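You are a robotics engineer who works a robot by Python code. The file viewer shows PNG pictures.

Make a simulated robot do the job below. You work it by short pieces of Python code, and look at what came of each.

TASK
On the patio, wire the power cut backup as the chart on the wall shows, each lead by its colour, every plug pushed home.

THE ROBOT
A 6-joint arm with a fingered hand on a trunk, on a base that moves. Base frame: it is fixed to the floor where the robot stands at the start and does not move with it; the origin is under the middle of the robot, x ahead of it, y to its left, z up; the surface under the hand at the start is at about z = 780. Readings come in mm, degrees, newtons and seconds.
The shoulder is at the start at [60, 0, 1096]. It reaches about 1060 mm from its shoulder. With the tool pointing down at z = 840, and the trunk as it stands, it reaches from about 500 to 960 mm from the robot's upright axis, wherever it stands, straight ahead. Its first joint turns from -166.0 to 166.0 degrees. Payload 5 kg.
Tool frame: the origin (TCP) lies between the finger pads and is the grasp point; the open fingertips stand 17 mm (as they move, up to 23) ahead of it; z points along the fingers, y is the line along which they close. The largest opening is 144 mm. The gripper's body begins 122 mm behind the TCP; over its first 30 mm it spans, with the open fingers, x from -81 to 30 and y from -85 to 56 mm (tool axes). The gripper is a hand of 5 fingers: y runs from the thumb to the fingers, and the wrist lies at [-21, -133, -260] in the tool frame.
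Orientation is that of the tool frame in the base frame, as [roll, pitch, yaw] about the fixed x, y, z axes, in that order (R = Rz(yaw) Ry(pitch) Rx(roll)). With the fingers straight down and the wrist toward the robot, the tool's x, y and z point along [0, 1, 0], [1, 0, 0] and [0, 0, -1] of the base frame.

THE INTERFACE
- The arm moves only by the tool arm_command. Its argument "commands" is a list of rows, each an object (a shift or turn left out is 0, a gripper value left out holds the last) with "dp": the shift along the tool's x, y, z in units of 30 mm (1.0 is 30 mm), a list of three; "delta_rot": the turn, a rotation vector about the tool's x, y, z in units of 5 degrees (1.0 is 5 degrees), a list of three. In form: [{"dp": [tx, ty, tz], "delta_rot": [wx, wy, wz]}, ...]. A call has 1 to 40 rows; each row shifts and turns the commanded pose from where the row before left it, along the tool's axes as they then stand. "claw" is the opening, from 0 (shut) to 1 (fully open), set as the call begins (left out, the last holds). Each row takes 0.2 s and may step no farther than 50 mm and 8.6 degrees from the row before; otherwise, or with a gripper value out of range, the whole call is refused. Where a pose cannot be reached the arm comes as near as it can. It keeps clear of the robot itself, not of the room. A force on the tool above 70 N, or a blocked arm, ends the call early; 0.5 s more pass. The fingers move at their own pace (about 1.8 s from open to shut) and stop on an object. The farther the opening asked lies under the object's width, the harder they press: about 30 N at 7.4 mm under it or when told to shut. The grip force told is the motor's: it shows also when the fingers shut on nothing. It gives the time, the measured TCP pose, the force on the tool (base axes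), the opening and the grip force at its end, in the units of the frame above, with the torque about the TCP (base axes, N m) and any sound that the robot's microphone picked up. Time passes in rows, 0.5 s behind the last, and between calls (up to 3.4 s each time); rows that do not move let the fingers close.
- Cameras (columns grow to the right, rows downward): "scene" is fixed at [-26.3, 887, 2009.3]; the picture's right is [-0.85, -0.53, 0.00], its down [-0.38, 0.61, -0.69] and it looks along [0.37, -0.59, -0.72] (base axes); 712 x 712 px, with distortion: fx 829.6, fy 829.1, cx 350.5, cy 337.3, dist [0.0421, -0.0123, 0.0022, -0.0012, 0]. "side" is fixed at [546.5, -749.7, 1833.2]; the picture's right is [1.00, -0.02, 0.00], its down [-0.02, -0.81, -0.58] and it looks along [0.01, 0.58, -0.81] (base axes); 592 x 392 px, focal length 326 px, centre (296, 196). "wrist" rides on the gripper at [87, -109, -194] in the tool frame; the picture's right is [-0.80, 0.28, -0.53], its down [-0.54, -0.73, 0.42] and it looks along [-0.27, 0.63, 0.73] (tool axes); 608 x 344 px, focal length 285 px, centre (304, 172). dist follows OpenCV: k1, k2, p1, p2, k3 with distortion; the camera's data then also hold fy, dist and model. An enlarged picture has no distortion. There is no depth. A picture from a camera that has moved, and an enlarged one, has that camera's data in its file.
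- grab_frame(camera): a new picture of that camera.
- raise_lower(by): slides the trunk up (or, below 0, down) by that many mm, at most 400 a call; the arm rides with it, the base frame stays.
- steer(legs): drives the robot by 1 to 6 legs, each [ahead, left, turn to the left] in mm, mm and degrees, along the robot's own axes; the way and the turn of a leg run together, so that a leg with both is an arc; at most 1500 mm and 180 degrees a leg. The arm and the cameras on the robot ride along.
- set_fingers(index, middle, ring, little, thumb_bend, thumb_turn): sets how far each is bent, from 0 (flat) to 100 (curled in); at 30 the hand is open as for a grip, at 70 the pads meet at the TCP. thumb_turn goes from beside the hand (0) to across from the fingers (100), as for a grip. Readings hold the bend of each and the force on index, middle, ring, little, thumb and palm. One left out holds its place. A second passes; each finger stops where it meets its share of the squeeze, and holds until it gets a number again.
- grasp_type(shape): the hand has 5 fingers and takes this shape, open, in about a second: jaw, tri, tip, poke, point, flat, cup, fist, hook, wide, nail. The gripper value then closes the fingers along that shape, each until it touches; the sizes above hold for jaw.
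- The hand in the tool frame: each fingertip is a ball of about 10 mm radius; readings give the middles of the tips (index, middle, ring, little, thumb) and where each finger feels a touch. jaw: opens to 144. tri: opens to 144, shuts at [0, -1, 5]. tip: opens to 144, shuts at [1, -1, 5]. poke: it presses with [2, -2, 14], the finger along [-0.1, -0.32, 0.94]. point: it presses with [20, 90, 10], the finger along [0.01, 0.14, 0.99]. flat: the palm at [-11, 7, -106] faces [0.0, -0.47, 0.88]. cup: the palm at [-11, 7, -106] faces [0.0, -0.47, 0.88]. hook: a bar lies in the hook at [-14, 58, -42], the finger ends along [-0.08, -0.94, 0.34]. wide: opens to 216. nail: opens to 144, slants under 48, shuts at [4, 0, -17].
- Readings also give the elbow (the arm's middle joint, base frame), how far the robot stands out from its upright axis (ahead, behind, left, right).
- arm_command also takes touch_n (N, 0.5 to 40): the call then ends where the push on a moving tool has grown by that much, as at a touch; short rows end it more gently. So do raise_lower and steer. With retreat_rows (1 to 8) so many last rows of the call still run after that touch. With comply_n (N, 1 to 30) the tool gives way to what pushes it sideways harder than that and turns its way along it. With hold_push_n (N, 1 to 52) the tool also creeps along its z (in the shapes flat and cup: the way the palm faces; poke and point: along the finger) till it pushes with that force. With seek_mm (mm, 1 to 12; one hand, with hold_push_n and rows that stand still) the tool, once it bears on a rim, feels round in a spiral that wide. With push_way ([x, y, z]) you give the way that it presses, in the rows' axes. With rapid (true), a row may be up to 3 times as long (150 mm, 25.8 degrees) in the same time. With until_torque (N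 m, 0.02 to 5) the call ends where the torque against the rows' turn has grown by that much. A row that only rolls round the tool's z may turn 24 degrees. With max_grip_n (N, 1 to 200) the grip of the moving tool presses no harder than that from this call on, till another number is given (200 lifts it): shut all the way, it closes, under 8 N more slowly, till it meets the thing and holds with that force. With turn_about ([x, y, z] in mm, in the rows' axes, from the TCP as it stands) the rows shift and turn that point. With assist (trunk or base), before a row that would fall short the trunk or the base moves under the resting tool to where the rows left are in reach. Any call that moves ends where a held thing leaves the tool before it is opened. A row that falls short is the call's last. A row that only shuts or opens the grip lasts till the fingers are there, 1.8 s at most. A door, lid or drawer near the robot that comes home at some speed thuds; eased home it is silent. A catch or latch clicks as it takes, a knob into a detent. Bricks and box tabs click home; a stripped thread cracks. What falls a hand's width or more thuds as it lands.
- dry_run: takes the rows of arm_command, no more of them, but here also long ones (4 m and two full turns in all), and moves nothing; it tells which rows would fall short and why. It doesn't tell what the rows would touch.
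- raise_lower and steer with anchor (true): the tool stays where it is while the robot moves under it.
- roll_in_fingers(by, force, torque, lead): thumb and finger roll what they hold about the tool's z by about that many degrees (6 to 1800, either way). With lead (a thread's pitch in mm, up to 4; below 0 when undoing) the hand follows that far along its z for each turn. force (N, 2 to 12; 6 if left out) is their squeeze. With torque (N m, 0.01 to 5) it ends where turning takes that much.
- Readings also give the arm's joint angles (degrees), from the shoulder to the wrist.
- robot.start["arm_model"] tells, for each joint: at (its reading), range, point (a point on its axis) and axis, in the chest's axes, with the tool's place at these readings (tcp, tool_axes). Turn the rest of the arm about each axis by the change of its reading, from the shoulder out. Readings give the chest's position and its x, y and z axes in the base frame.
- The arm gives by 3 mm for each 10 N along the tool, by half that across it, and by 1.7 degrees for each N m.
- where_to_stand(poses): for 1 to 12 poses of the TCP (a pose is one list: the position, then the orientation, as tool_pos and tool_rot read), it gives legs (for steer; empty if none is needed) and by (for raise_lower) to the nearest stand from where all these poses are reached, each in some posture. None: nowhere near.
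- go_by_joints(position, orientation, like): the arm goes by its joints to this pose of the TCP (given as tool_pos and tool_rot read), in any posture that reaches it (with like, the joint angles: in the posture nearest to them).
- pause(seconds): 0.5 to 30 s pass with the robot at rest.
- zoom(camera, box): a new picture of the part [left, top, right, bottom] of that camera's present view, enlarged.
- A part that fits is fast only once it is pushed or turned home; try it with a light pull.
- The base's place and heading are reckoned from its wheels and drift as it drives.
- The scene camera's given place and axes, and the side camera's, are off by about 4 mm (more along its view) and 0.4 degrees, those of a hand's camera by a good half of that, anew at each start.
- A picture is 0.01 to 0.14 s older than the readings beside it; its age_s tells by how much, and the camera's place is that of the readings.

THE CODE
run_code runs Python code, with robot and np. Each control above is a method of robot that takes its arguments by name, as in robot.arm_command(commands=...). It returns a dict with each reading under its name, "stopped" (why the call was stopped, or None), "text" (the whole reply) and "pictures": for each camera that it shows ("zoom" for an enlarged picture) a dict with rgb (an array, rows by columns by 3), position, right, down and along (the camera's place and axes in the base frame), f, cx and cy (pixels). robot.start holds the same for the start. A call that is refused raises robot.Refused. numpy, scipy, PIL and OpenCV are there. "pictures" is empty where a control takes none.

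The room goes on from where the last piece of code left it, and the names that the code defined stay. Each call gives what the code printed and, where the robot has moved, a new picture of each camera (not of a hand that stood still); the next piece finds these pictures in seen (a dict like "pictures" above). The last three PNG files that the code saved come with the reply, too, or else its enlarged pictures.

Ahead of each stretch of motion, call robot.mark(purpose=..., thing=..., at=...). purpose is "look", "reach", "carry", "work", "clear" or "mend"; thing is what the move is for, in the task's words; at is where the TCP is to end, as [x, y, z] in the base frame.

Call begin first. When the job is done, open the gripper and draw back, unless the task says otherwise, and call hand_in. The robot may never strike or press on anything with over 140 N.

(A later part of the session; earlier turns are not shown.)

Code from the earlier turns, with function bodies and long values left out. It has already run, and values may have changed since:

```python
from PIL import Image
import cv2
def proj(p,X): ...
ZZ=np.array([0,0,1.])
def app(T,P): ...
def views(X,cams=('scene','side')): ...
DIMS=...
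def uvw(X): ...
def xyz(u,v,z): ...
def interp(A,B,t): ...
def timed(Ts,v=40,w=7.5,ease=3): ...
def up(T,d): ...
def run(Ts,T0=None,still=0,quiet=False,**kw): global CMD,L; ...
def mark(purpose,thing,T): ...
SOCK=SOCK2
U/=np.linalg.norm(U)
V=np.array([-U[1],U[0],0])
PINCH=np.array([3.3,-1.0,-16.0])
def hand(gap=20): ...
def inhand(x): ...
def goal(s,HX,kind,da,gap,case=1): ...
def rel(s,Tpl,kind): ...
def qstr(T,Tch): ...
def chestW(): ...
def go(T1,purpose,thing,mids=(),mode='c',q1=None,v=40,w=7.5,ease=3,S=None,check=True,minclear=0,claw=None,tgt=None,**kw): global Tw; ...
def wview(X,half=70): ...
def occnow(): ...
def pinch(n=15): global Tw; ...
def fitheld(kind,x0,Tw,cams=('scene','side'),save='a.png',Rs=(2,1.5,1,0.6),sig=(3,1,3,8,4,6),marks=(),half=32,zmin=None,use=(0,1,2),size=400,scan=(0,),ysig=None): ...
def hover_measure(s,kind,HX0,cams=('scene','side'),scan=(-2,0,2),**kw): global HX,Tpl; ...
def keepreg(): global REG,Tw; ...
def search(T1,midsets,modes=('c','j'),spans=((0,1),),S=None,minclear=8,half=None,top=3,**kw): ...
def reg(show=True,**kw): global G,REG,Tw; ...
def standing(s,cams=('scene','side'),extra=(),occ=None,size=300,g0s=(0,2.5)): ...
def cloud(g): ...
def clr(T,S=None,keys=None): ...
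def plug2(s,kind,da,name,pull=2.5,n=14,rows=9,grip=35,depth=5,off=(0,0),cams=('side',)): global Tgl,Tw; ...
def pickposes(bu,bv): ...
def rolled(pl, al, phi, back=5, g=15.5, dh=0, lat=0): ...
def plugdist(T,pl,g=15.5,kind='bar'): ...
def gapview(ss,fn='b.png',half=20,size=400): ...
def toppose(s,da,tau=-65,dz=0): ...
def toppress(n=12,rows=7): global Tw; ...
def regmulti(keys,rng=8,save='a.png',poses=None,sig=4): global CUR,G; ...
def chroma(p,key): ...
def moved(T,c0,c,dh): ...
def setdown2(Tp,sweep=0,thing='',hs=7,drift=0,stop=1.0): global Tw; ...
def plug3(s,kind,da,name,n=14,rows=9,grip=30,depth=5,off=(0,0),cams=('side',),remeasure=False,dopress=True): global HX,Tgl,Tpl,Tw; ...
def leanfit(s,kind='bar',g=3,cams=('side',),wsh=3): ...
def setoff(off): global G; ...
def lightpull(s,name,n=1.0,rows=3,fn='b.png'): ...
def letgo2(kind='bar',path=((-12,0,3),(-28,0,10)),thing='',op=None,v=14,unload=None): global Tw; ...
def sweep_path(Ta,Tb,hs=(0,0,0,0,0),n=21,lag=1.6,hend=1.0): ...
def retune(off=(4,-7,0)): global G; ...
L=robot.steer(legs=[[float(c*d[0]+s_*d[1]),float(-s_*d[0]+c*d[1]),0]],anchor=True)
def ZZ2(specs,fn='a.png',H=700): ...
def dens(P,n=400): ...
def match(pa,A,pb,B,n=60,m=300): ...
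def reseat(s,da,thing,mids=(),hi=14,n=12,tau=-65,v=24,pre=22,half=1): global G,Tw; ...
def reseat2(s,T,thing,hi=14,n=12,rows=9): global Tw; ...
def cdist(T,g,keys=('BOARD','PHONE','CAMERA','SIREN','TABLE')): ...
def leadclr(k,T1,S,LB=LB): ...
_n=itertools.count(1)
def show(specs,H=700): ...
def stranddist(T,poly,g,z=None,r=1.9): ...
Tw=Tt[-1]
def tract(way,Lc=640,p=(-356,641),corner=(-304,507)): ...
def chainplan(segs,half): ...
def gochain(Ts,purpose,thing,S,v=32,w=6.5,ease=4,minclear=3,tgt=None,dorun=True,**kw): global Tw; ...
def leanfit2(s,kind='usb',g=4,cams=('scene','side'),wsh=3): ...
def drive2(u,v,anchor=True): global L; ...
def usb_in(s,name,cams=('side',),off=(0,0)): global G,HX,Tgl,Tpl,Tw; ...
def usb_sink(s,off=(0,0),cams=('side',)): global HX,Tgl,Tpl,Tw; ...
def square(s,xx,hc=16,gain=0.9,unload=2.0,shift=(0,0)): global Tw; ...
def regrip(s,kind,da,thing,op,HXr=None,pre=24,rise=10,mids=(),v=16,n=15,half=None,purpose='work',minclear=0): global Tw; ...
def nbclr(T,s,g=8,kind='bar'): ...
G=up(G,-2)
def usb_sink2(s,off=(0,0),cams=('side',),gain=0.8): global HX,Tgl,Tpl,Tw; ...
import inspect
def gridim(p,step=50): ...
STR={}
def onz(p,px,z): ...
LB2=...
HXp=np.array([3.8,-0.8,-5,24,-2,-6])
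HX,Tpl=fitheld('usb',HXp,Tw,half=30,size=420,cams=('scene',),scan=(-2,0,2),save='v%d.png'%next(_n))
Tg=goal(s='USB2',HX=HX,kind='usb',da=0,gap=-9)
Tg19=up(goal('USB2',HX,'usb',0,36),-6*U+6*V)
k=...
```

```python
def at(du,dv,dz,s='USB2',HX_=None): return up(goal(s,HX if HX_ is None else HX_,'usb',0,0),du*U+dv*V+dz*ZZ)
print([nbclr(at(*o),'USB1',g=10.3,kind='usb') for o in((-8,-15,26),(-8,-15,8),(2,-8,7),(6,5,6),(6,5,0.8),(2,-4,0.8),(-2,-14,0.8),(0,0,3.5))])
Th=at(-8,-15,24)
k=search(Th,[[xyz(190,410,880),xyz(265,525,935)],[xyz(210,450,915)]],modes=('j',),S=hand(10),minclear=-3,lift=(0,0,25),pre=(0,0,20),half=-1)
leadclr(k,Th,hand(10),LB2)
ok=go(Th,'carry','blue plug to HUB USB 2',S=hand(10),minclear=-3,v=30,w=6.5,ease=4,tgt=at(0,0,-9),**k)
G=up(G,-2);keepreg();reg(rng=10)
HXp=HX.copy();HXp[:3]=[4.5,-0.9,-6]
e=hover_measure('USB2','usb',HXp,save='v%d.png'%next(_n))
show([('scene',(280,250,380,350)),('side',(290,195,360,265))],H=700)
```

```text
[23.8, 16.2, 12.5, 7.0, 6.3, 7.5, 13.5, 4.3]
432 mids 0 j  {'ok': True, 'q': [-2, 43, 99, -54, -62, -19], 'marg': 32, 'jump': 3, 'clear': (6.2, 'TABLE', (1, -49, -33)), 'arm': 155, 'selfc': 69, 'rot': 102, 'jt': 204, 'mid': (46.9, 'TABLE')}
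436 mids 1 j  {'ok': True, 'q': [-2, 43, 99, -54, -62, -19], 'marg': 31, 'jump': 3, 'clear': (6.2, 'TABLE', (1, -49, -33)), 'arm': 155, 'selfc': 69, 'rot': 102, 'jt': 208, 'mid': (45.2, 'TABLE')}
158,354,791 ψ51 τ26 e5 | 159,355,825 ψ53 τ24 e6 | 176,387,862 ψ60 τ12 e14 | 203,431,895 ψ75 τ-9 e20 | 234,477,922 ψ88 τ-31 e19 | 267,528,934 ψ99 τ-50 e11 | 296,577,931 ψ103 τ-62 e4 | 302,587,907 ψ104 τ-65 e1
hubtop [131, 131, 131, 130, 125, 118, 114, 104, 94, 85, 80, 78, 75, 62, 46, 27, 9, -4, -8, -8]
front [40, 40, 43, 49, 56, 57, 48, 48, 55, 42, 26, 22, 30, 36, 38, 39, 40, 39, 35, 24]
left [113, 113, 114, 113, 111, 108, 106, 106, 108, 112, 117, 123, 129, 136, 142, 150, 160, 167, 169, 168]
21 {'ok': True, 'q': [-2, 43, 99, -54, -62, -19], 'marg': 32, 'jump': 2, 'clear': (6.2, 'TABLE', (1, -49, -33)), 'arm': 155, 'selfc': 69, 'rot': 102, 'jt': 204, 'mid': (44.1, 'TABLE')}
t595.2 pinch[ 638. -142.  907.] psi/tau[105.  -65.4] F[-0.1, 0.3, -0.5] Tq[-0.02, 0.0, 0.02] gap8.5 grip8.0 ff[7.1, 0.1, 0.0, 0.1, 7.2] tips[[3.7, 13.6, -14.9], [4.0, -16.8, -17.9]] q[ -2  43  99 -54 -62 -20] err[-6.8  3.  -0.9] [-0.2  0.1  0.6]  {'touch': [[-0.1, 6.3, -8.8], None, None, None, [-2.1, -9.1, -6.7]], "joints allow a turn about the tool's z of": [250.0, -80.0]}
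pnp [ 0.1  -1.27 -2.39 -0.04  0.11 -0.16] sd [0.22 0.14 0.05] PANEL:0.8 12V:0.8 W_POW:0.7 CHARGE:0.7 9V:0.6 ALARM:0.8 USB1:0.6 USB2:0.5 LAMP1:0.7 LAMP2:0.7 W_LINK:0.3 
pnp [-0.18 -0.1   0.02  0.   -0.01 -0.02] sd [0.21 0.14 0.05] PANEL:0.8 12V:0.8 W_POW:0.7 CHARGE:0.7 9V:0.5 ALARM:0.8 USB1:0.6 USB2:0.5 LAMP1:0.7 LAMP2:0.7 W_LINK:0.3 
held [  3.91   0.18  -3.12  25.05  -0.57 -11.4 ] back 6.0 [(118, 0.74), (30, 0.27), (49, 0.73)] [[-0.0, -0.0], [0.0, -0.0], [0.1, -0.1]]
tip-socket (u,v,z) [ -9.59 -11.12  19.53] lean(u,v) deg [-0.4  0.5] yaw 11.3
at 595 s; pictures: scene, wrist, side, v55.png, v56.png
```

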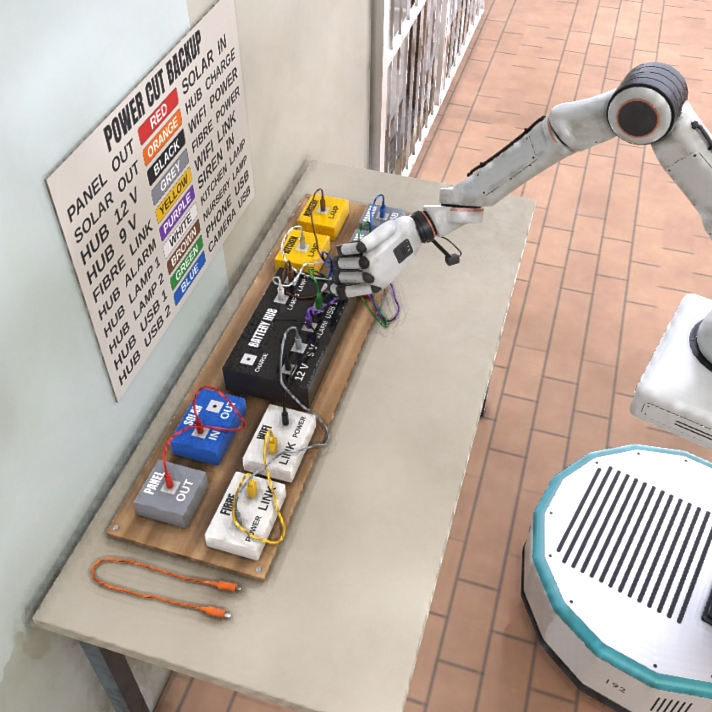

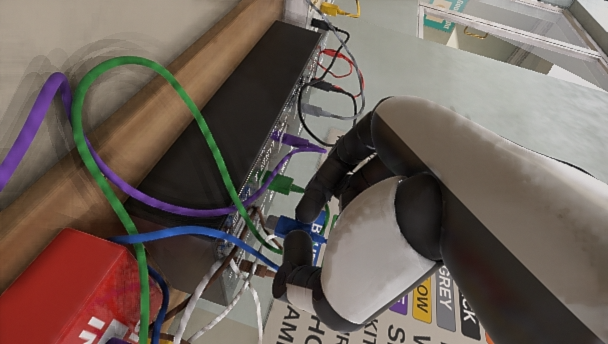

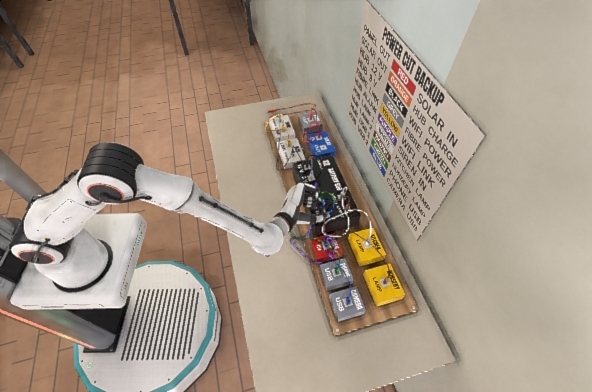

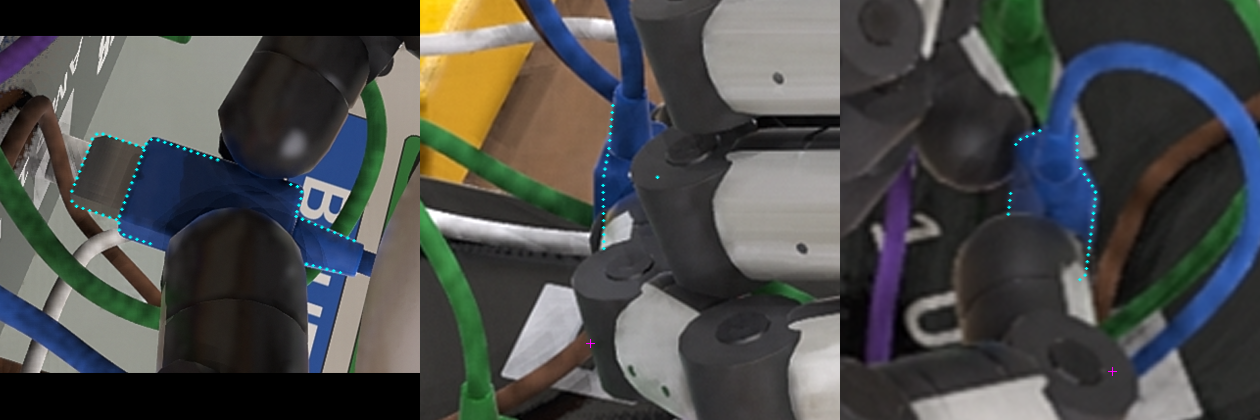

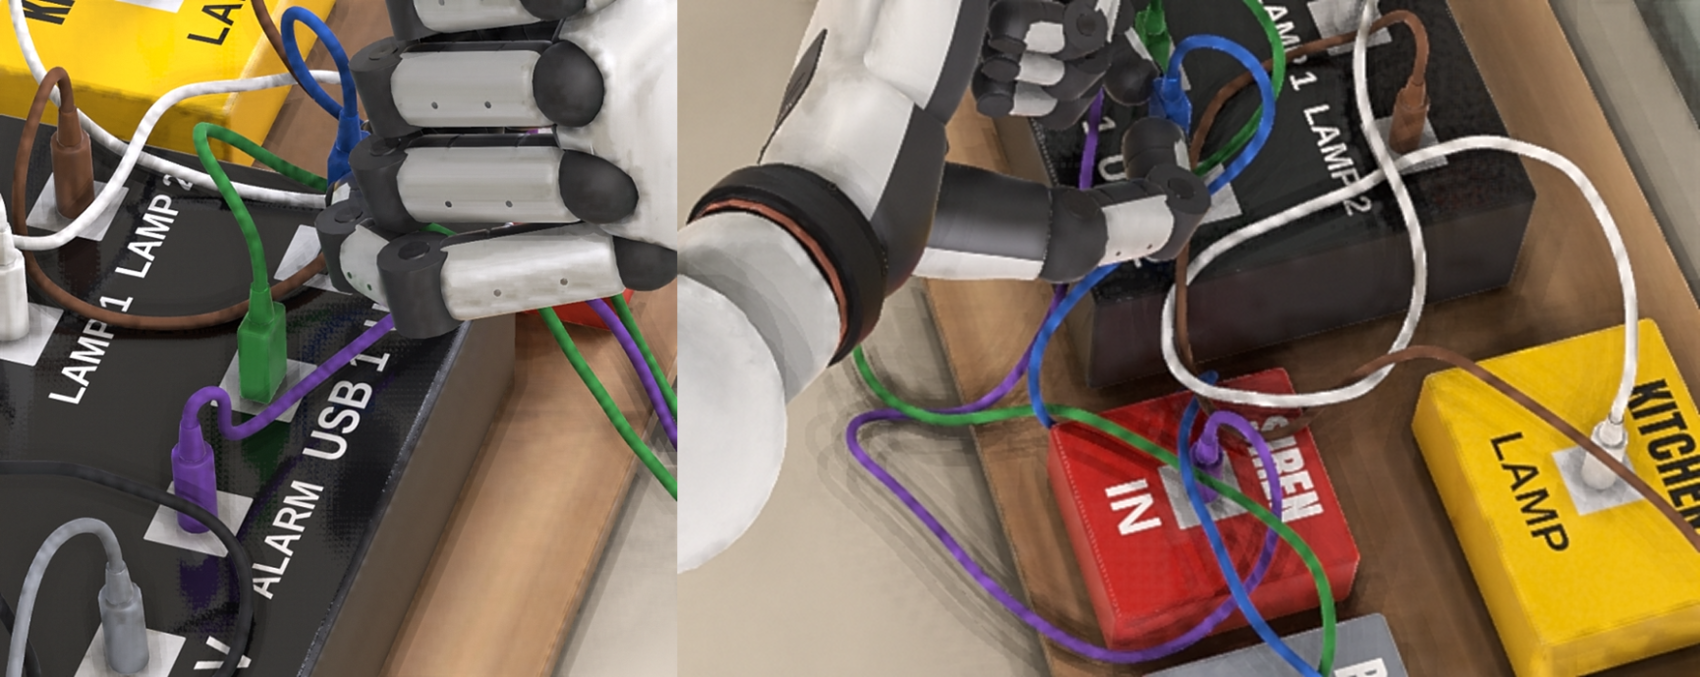

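```python
print(HX)
for da in(0,3,6):
    print(da,[nbclr(up(goal('USB2',HX,'usb',da,0),dz*ZZ),'USB1',g=8.5,kind='usb') for dz in(12,3.5,0,-5,-9)])
print([nbclr(at(*o),'USB1',g=8.5,kind='usb') for o in((-8,-15,8),(2,-8,7),(6,5,6),(6,5,0.8),(2,-4,0.8),(-2,-14,0.8),(0,0,3.5))])
print('lowest',(uvw(app(at(0,0,-9),cloud(8.5)))[:,2].min()-855.7).round(1))
pw=wview(app(Tw,PINCH)-18*ZZ,70)
Image.fromarray(cv2.resize(np.asarray(pw['rgb']).astype(np.uint8),None,fx=2,fy=2,interpolation=cv2.INTER_CUBIC)).save('v%d.png'%next(_n))
```

```text
[  3.91   0.18  -3.12  25.05  -0.57 -11.4 ]
0 [3.6, 1.6, 0.9, 0.3, 0.1]
3 [5.7, 3.3, 2.5, 1.6, 1.0]
6 [7.7, 5.1, 4.2, 3.1, 2.3]
[13.1, 9.4, 4.8, 2.4, 4.9, 10.5, 1.6]
lowest 5.9
at 595 s; pictures: v57.png
```

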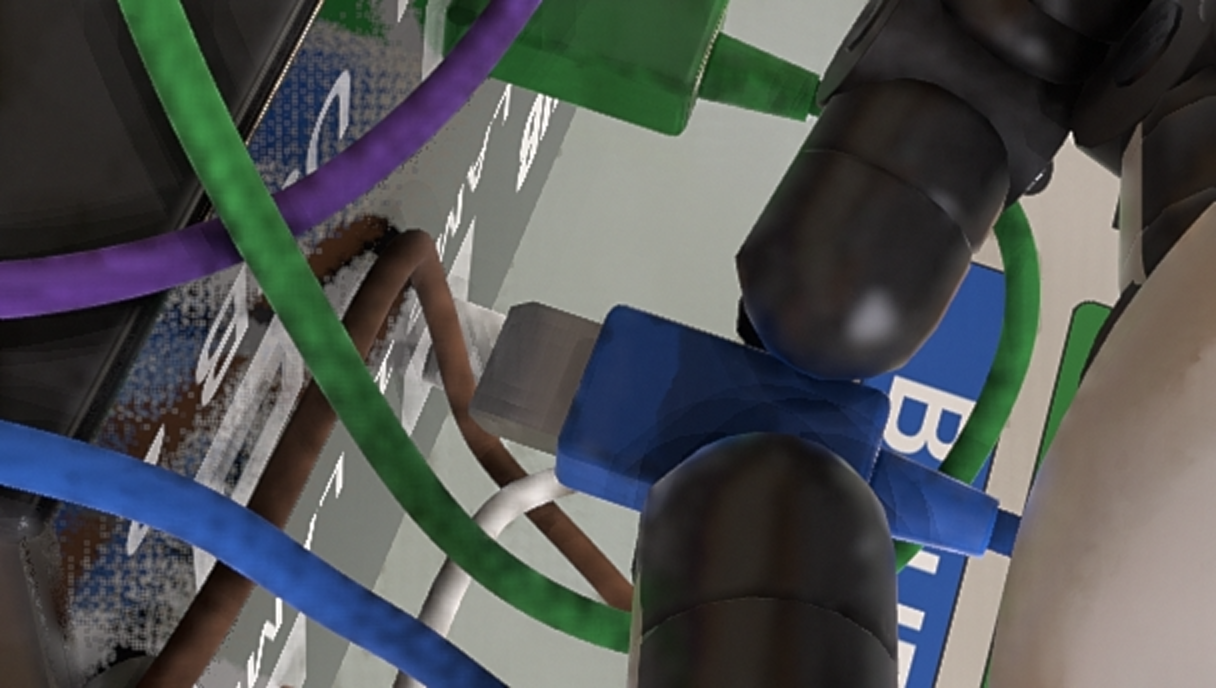

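```python
def at(du,dv,dz,da=0,s='USB2'): return up(goal(s,HX,'usb',da,0),du*U+dv*V+dz*ZZ)
def curve(Ts,n=8):
    out=[]
    for a,b in zip(Ts[:-1],Ts[1:]): out+=[interp(a,b,t) for t in np.linspace(0,1,n,endpoint=False)]
    return out+[Ts[-1]]
way=[Tw,at(-7,-11,10,10),at(-1,-7,7.5,9),at(5,0,7,8),at(6,5,5.5,8)]
print([nbclr(T,'USB1',g=8.5,kind='usb') for T in way])
mark('carry','blue plug to HUB USB 2, past the green and brown leads',way[-1])
run(timed(curve(way),v=6,w=2.5,ease=1.5),T0=Tw,quiet=True);keepreg();print(L['force'],L.get('touch'),L['grasp_force'])
reg()
HX,Tpl=fitheld('usb',HX,Tw,marks=[SOCK['USB2']],half=30,size=480,cams=('side',),sig=(2,1,2,4,3,4),save='v%d.png'%next(_n));rel('USB2',Tpl,'usb')
pw=wview(app(Tw,PINCH)-22*ZZ,62)
Image.fromarray(cv2.resize(np.asarray(pw['rgb']).astype(np.uint8),None,fx=2,fy=2,interpolation=cv2.INTER_CUBIC)).save('v%d.png'%next(_n))
show([('scene',(290,260,360,330)),('side',(305,200,355,250))],H=700)
```

```text
[21.7, 16.8, 13.3, 10.9, 8.7]
[0.0, 0.5, 0.5] [[0.0, 6.5, -8.7], None, None, None, [-2.5, -9.1, -6.9]] 8.0
pnp [ 0.16 -0.98  0.99  0.07 -0.13  0.03] sd [0.09 0.04 0.03] PANEL:0.8 12V:0.8 9V:0.5 ALARM:0.8 USB1:0.6 USB2:0.3 LAMP1:0.8 LAMP2:0.6 SIREN:0.6 
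held [  4.     0.29  -3.45  24.82  -0.01 -13.92] back 5.9 [(118, 0.69), (49, 0.82)] [[-0.0, 0.0], [0.0, -0.1]]
tip-socket (u,v,z) [5.92 5.32 5.98] lean(u,v) deg [-0.5 -0.4] yaw 10.4
at 597 s; pictures: scene, wrist, side, v58.png, v59.png, v60.png
```

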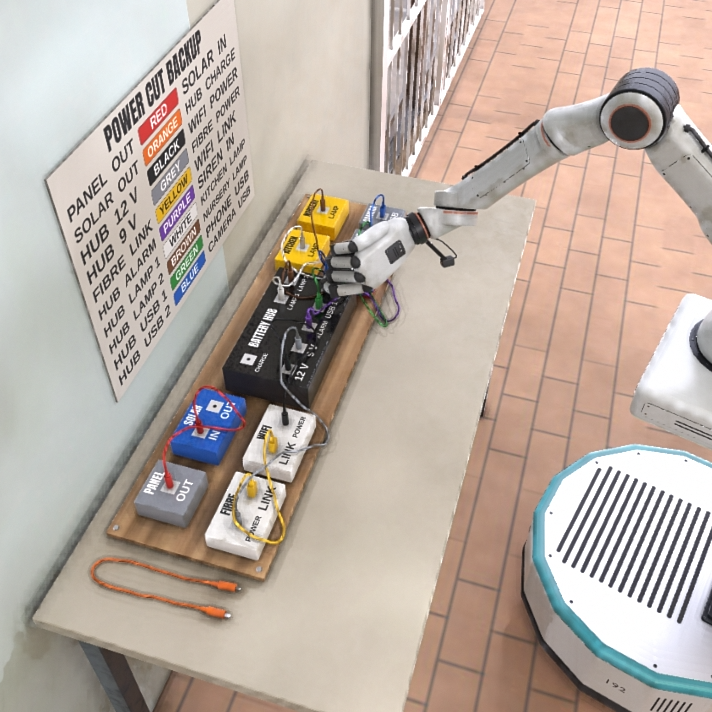

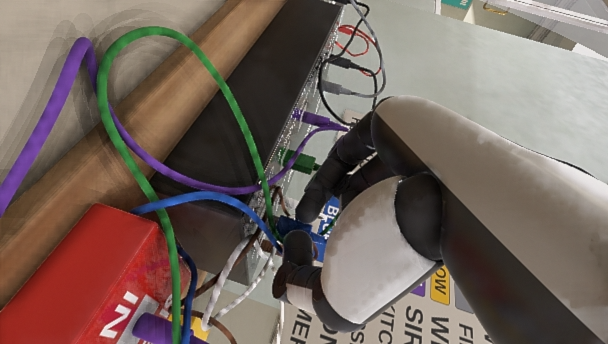

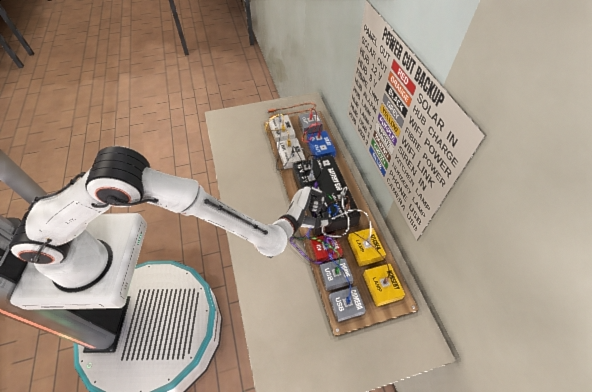

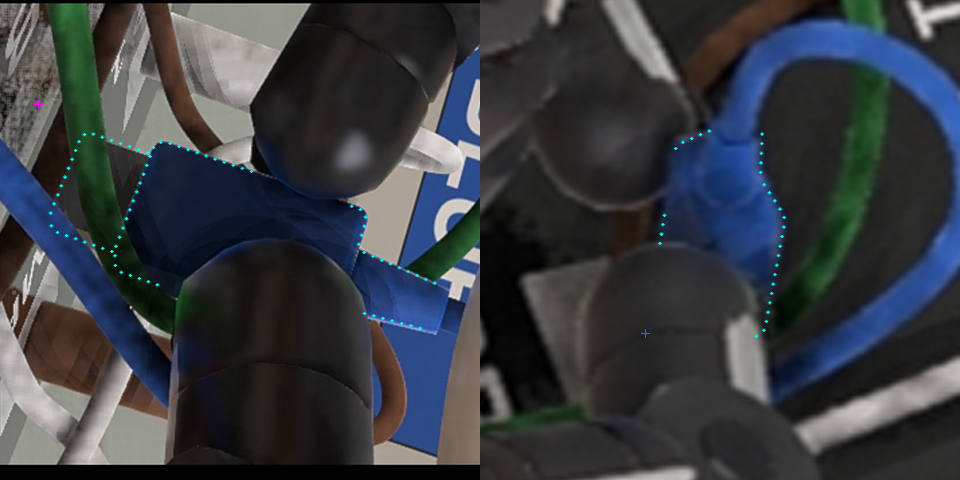

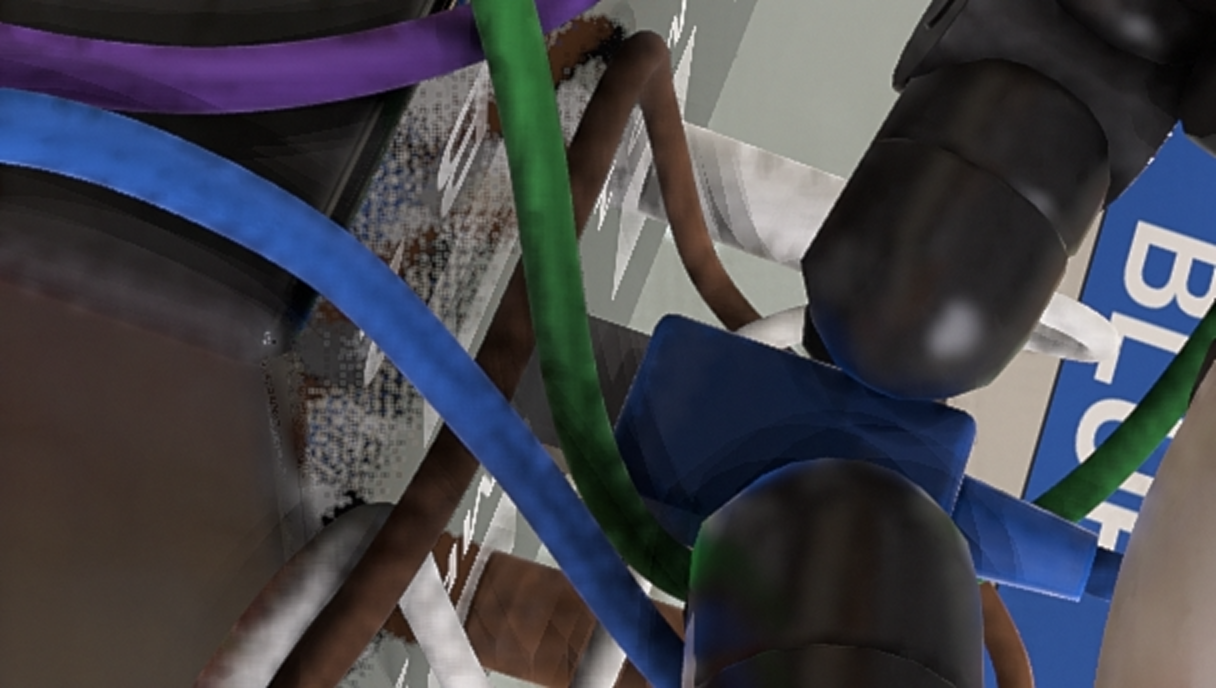

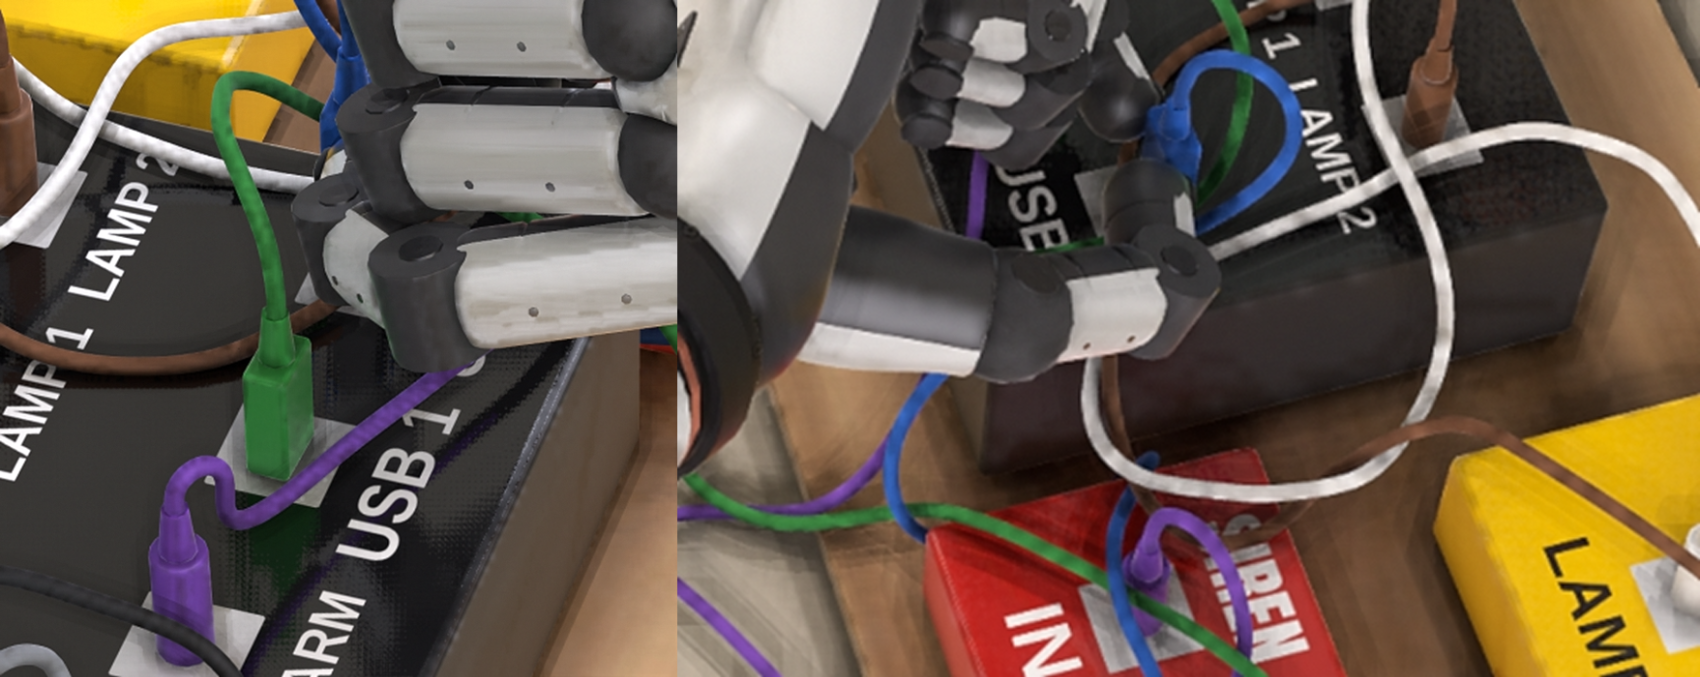

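```python
way=[Tw,at(5.5,5,2.0,10),at(5,4,1.1,10),at(1,-6,1.1,10),at(-4,-17,1.1,9),at(-3.5,-15,2.0,8),at(-1.5,-6,3.2,4),at(0,0,3.2,1)]
print([nbclr(T,'USB1',g=8.5,kind='usb') for T in way])
mark('work','ease the brown lead off the HUB USB 2 slot',way[-1])
run(timed(curve(way),v=6,w=2.5,ease=1.5),T0=Tw,quiet=True,touch_n=5);keepreg();print(L['force'],L.get('touch'),L['grasp_force'],L['stopped'])
reg()
HX,Tpl=fitheld('usb',HX,Tw,marks=[SOCK['USB2']],half=30,size=480,cams=('side',),sig=(2,1,2,4,3,4),save='v%d.png'%next(_n));rel('USB2',Tpl,'usb')
pw=wview(app(Tw,PINCH)-22*ZZ,62)
Image.fromarray(cv2.resize(np.asarray(pw['rgb']).astype(np.uint8),None,fx=2,fy=2,interpolation=cv2.INTER_CUBIC)).save('v%d.png'%next(_n))
show([('scene',(290,260,360,330)),('side',(305,200,355,250))],H=700)
```

```text
[8.6, 7.3, 7.1, 9.9, 16.4, 14.5, 5.5, 0.6]
[0.8, -0.4, -0.3] [[-1.0, 6.9, -8.0], None, None, None, [-0.7, -10.6, -6.8]] 7.6 None
pnp [-1.36  1.68  0.46 -0.05  0.07  0.02] sd [0.32 0.17 0.05] 12V:0.7 9V:0.5 ALARM:0.8 USB1:0.8 USB2:0.6 LAMP1:0.6 LAMP2:0.3 
held [  3.82  -1.    -2.92  23.77  -1.92 -15.14] back 5.7 [(121, 0.65), (61, 0.7)] [[-0.0, 0.0], [0.0, -0.1]]
tip-socket (u,v,z) [ 1.7  -1.03  2.9 ] lean(u,v) deg [ 1.3 -1.4] yaw 2.3
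at 599 s; pictures: scene, wrist, side, v61.png, v62.png, v63.png
```

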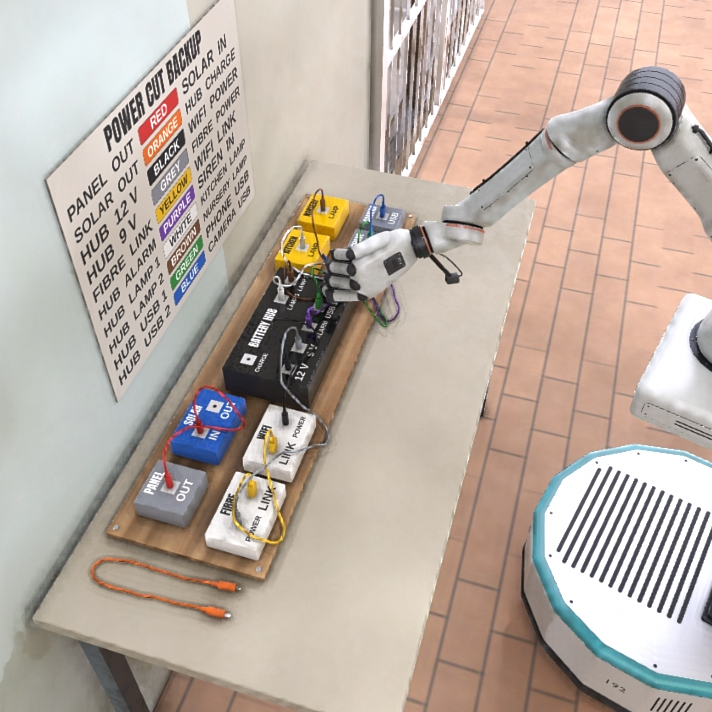

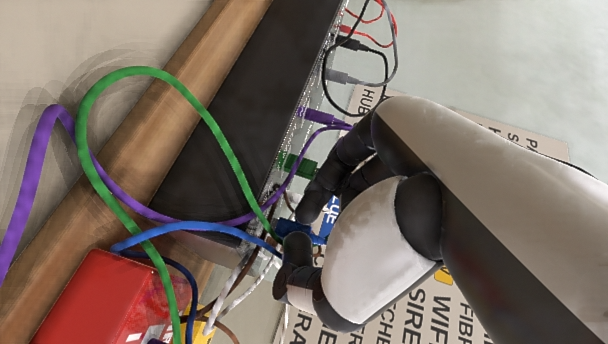

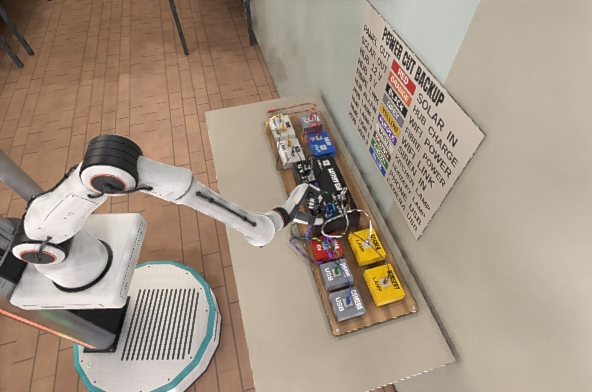

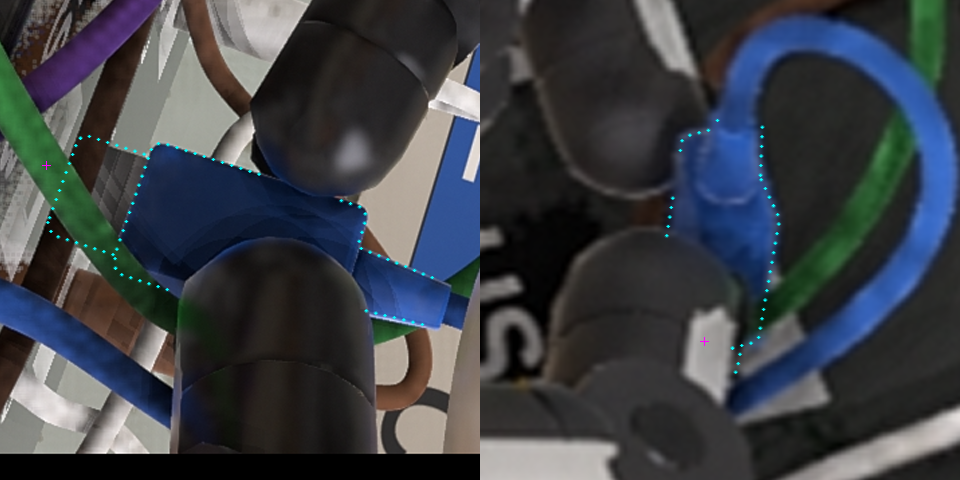

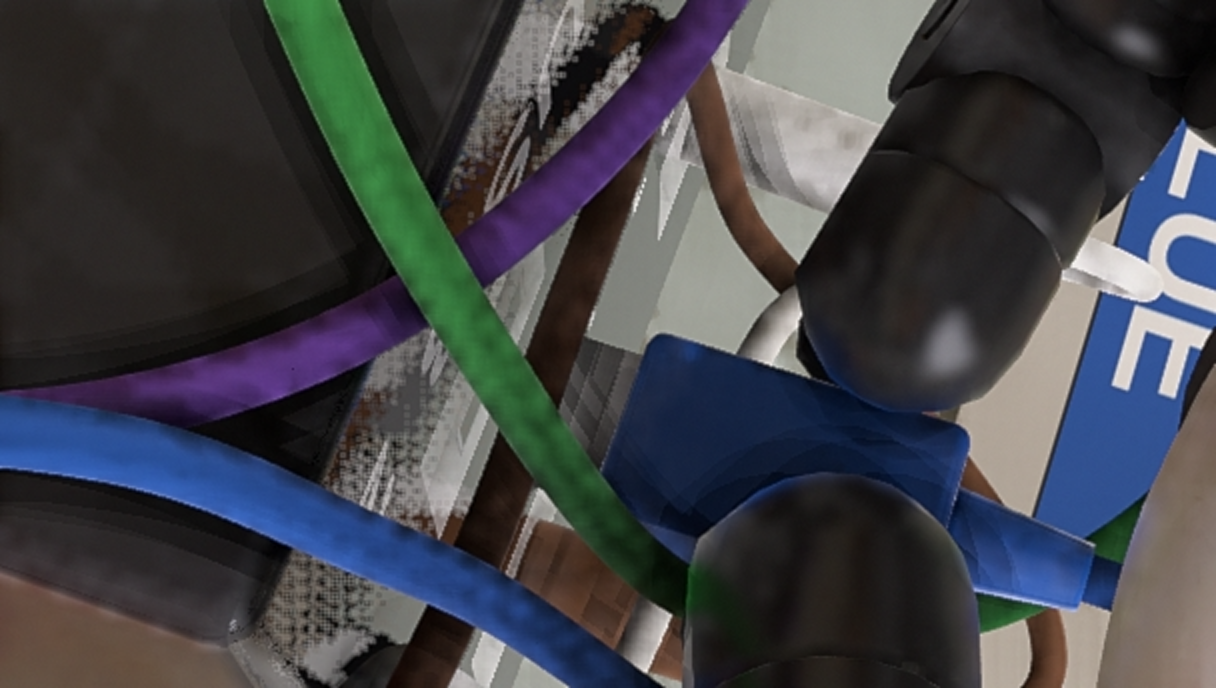

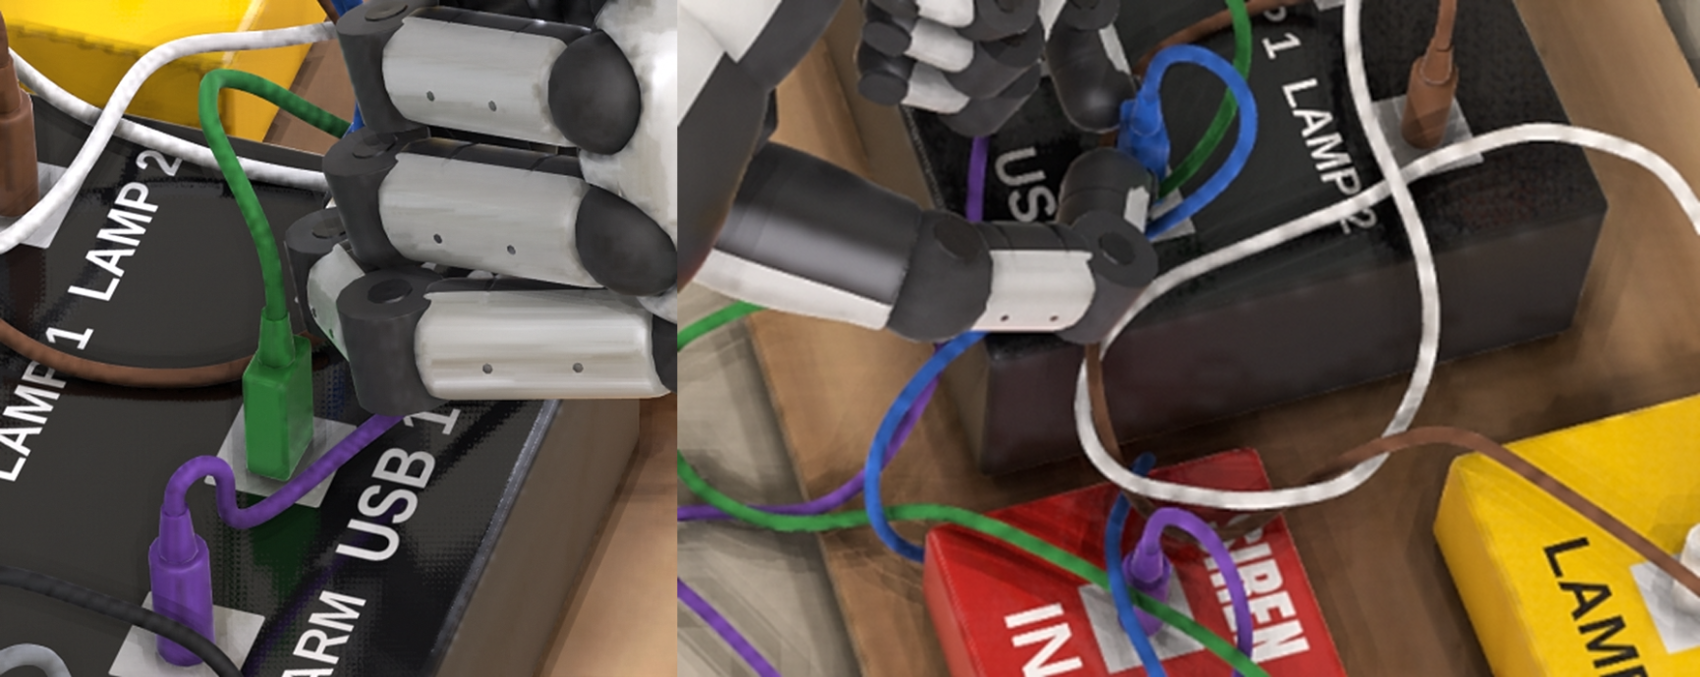

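```python
pa,pb=views(SOCK['USB2']+5*ZZ)
def ortho(p,z,c,half=45,res=0.1):
    g=np.arange(-half,half,res);uu,vv=np.meshgrid(g,-g);Pw=c[None,None]+uu[...,None]*U+vv[...,None]*V;Pw[...,2]=z
    px=proj(p,Pw.reshape(-1,3)).reshape(len(g),len(g),2).astype(np.float32)
    im=cv2.remap(np.asarray(p['rgb']).astype(np.uint8),px[...,0],px[...,1],cv2.INTER_CUBIC)
    im=np.ascontiguousarray((255*(im/255.)**0.6).astype(np.uint8));f=lambda u,v:(int((u+half)/res),int((half-v)/res))
    cv2.rectangle(im,f(-7.9,3.8),f(7.9,-3.8),(0,255,255),1)
    for a in range(-40,41,10):
        for b in range(-40,41,10): cv2.circle(im,f(a,b),1,(255,255,0),-1)
    return im
Image.fromarray(np.hstack([ortho(p,857.8,SOCK['USB2'],res=0.11) for p in(pb,pa)])).save('v%d.png'%next(_n))
```

```text
at 599 s; pictures: v64.png
```

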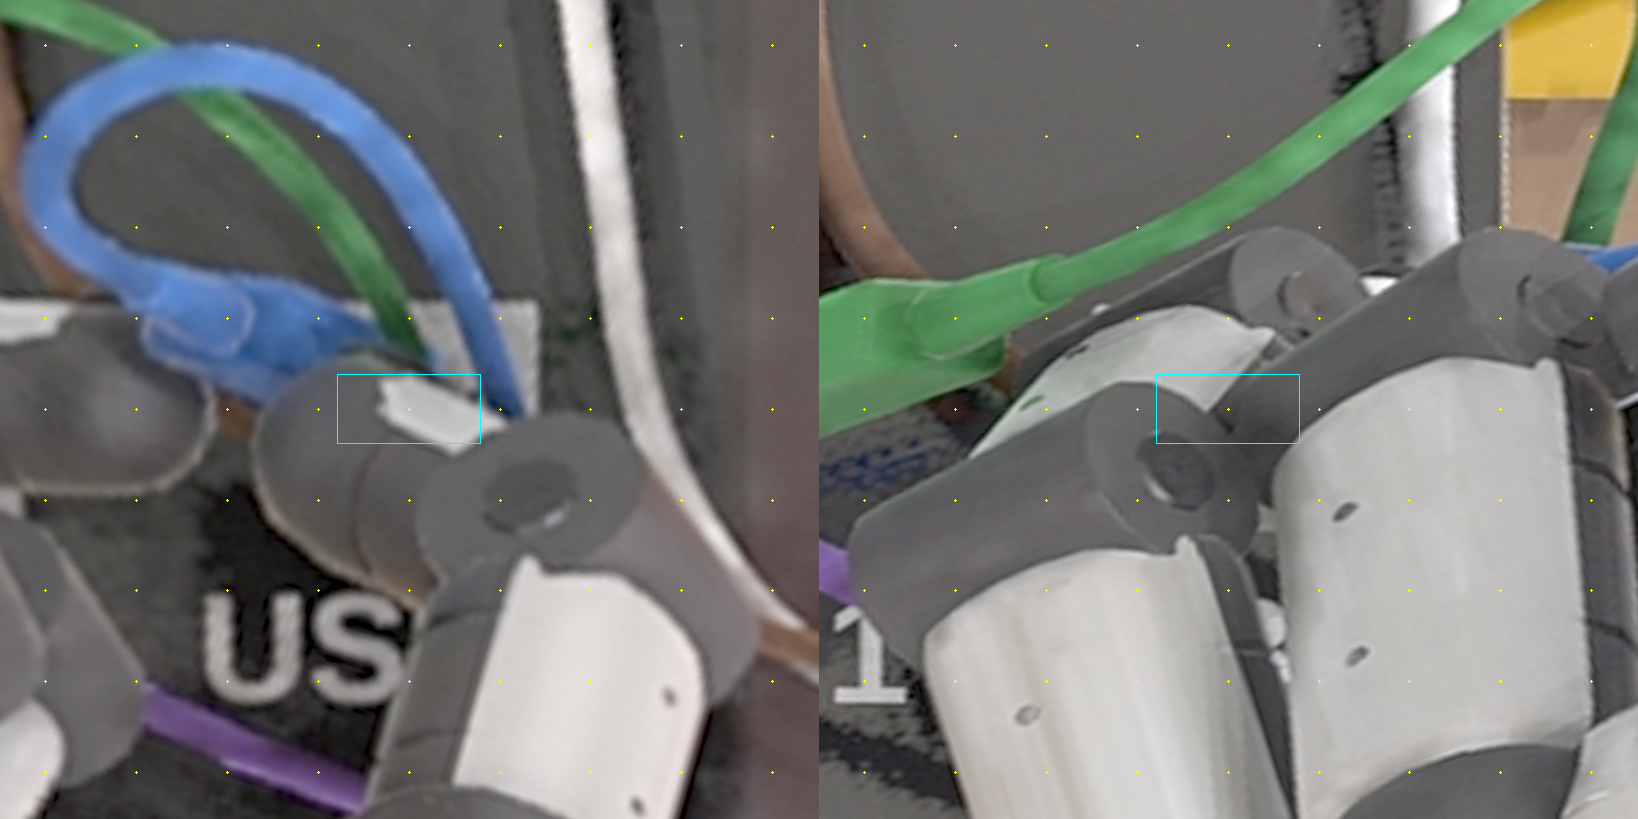

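```python
print({k_:v_ for k_,v_ in L.items() if k_ not in('pictures','text','rgb')})
print(nbclr(Tw,'USB1',g=8.5,kind='usb'))
xx,im=None,None
Image.fromarray(standing('USB1',cams=('scene',),occ=occnow(),size=500)).save('v%d.png'%next(_n))
```

```text
{'stopped': None, 't': 599.4, 'tool_pos': [666.5, -143.3, 886.0], 'tool_rot': [179.2, 65.0, -178.6], 'force': [0.8, -0.4, -0.3], 'ft_torque': [-0.01, 0.04, 0.0], 'finger_gap': 6.3, 'grasp_force': 7.6, 'shape': 'nail', 'bend': [74.0, 100.0, 100.0, 100.0, 52.0, 100.0], 'finger forces': [7.8, 0.0, 0.0, 0.1, 8.2, 0.0], 'fingertips': [[4.0, 13.2, -14.3], [-11.8, -2.5, -83.2], [-36.3, -5.4, -93.1], [-52.3, -7.7, -100.0], [3.4, -17.6, -17.1]], 'touch': [[-1.0, 6.9, -8.0], None, None, None, [-0.7, -10.6, -6.8]], 'joint angles': [-6.4, 42.6, 0.0, 102.9, -36.9, -52.2, -32.7], 'elbow': [181.4, -315.3, 1331.9], "joints allow a turn about the tool's z of": [260.0, -50.0], 'trunk travel left (down, up)': [-505.0, 85.0], 'robot x, y, heading': [-146.6, -346.2, 0.3], 'stands out': [814.0, 319.0, 319.0, 319.0], 'chest position': [-145.3, -348.2, 1098.6], 'chest axes': [[1.0, 0.0061, -0.0007], [-0.0061, 1.0, -0.0004], [0.0007, 0.0004, 1.0]]}
0.6
USB1 gap 1.4 lean [-1.   1.5] [(92, 0.11)]
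at 599 s; pictures: v65.png
```

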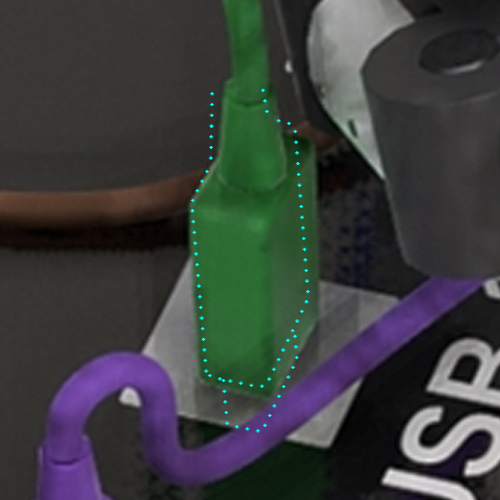

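```python
def usb_sink3(s,da=0,off=(0,0),cams=('side',),gain=0.8,depth=5.1):
    global Tw,HX,Tpl,Tgl
    Tg=goal(s,HX,'usb',da,0);Tr=interp(Tw,Tg,gain);Tr=up(Tr,SOCK[s]+off[0]*U+off[1]*V-app(Tr@inhand(HX),[0,0,DIMS['usb']['L']/2+DIMS['usb']['nL']]));Tgl=Tr
    Ts=[interp(Tw,up(Tr,2.0),0.5),up(Tr,2.0)]+[up(Tr,h) for h in np.arange(1.0,-depth,-1.2)]
    print('clear',[nbclr(T,'USB1',g=8.5,kind='usb') for T in Ts])
    run(Ts,T0=Tw,touch_n=4,quiet=True);keepreg();d=uvw(Tw[:3,3]-Tr[:3,3]);print('entered',d,'F',uvw(L['force']),'stop' if L['stopped'] else '',L.get('heard',''),L['grasp_force'],L['touch'],L['fingertips'][0],L['fingertips'][4])
    HX,Tpl=fitheld('usb',HX,Tw,marks=[SOCK[s]],half=30,size=480,cams=cams,sig=(2,1,2,4,3,4),zmin=SOCK[s][2]+0.5,save='v%d.png'%next(_n));rel(s,Tpl,'usb');return d
mark('work','blue plug into HUB USB 2',at(0,0,-9))
d=usb_sink3('USB2',da=3.5,off=(0.2,0))
pw=wview(app(Tw,PINCH)-18*ZZ,55)
Image.fromarray(cv2.resize(np.asarray(pw['rgb']).astype(np.uint8),None,fx=2,fy=2,interpolation=cv2.INTER_CUBIC)).save('v%d.png'%next(_n))
```

```text
clear [0.6, 0.5, 0.2, 0.2, -0.2, -0.2, -0.2, -0.3]
entered [ 0.17 -1.06  0.7 ] F [-0.55 -1.3   1.  ] stop  13.8 [[-0.9, 6.4, -6.8], None, None, None, [-1.6, -9.9, -6.9]] [4.0, 13.2, -14.3] [3.4, -16.7, -17.2]
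held [  3.31  -0.53  -1.95  21.56  -2.33 -15.15] back 5.2 [(121, 0.66), (64, 0.83)] [[0.0, -0.0], [0.2, 0.1]]
tip-socket (u,v,z) [ 0.12 -0.67  0.78] lean(u,v) deg [ 0.2 -2.3] yaw 3.3
at 602 s; pictures: scene, wrist, side, v66.png, v67.png
```

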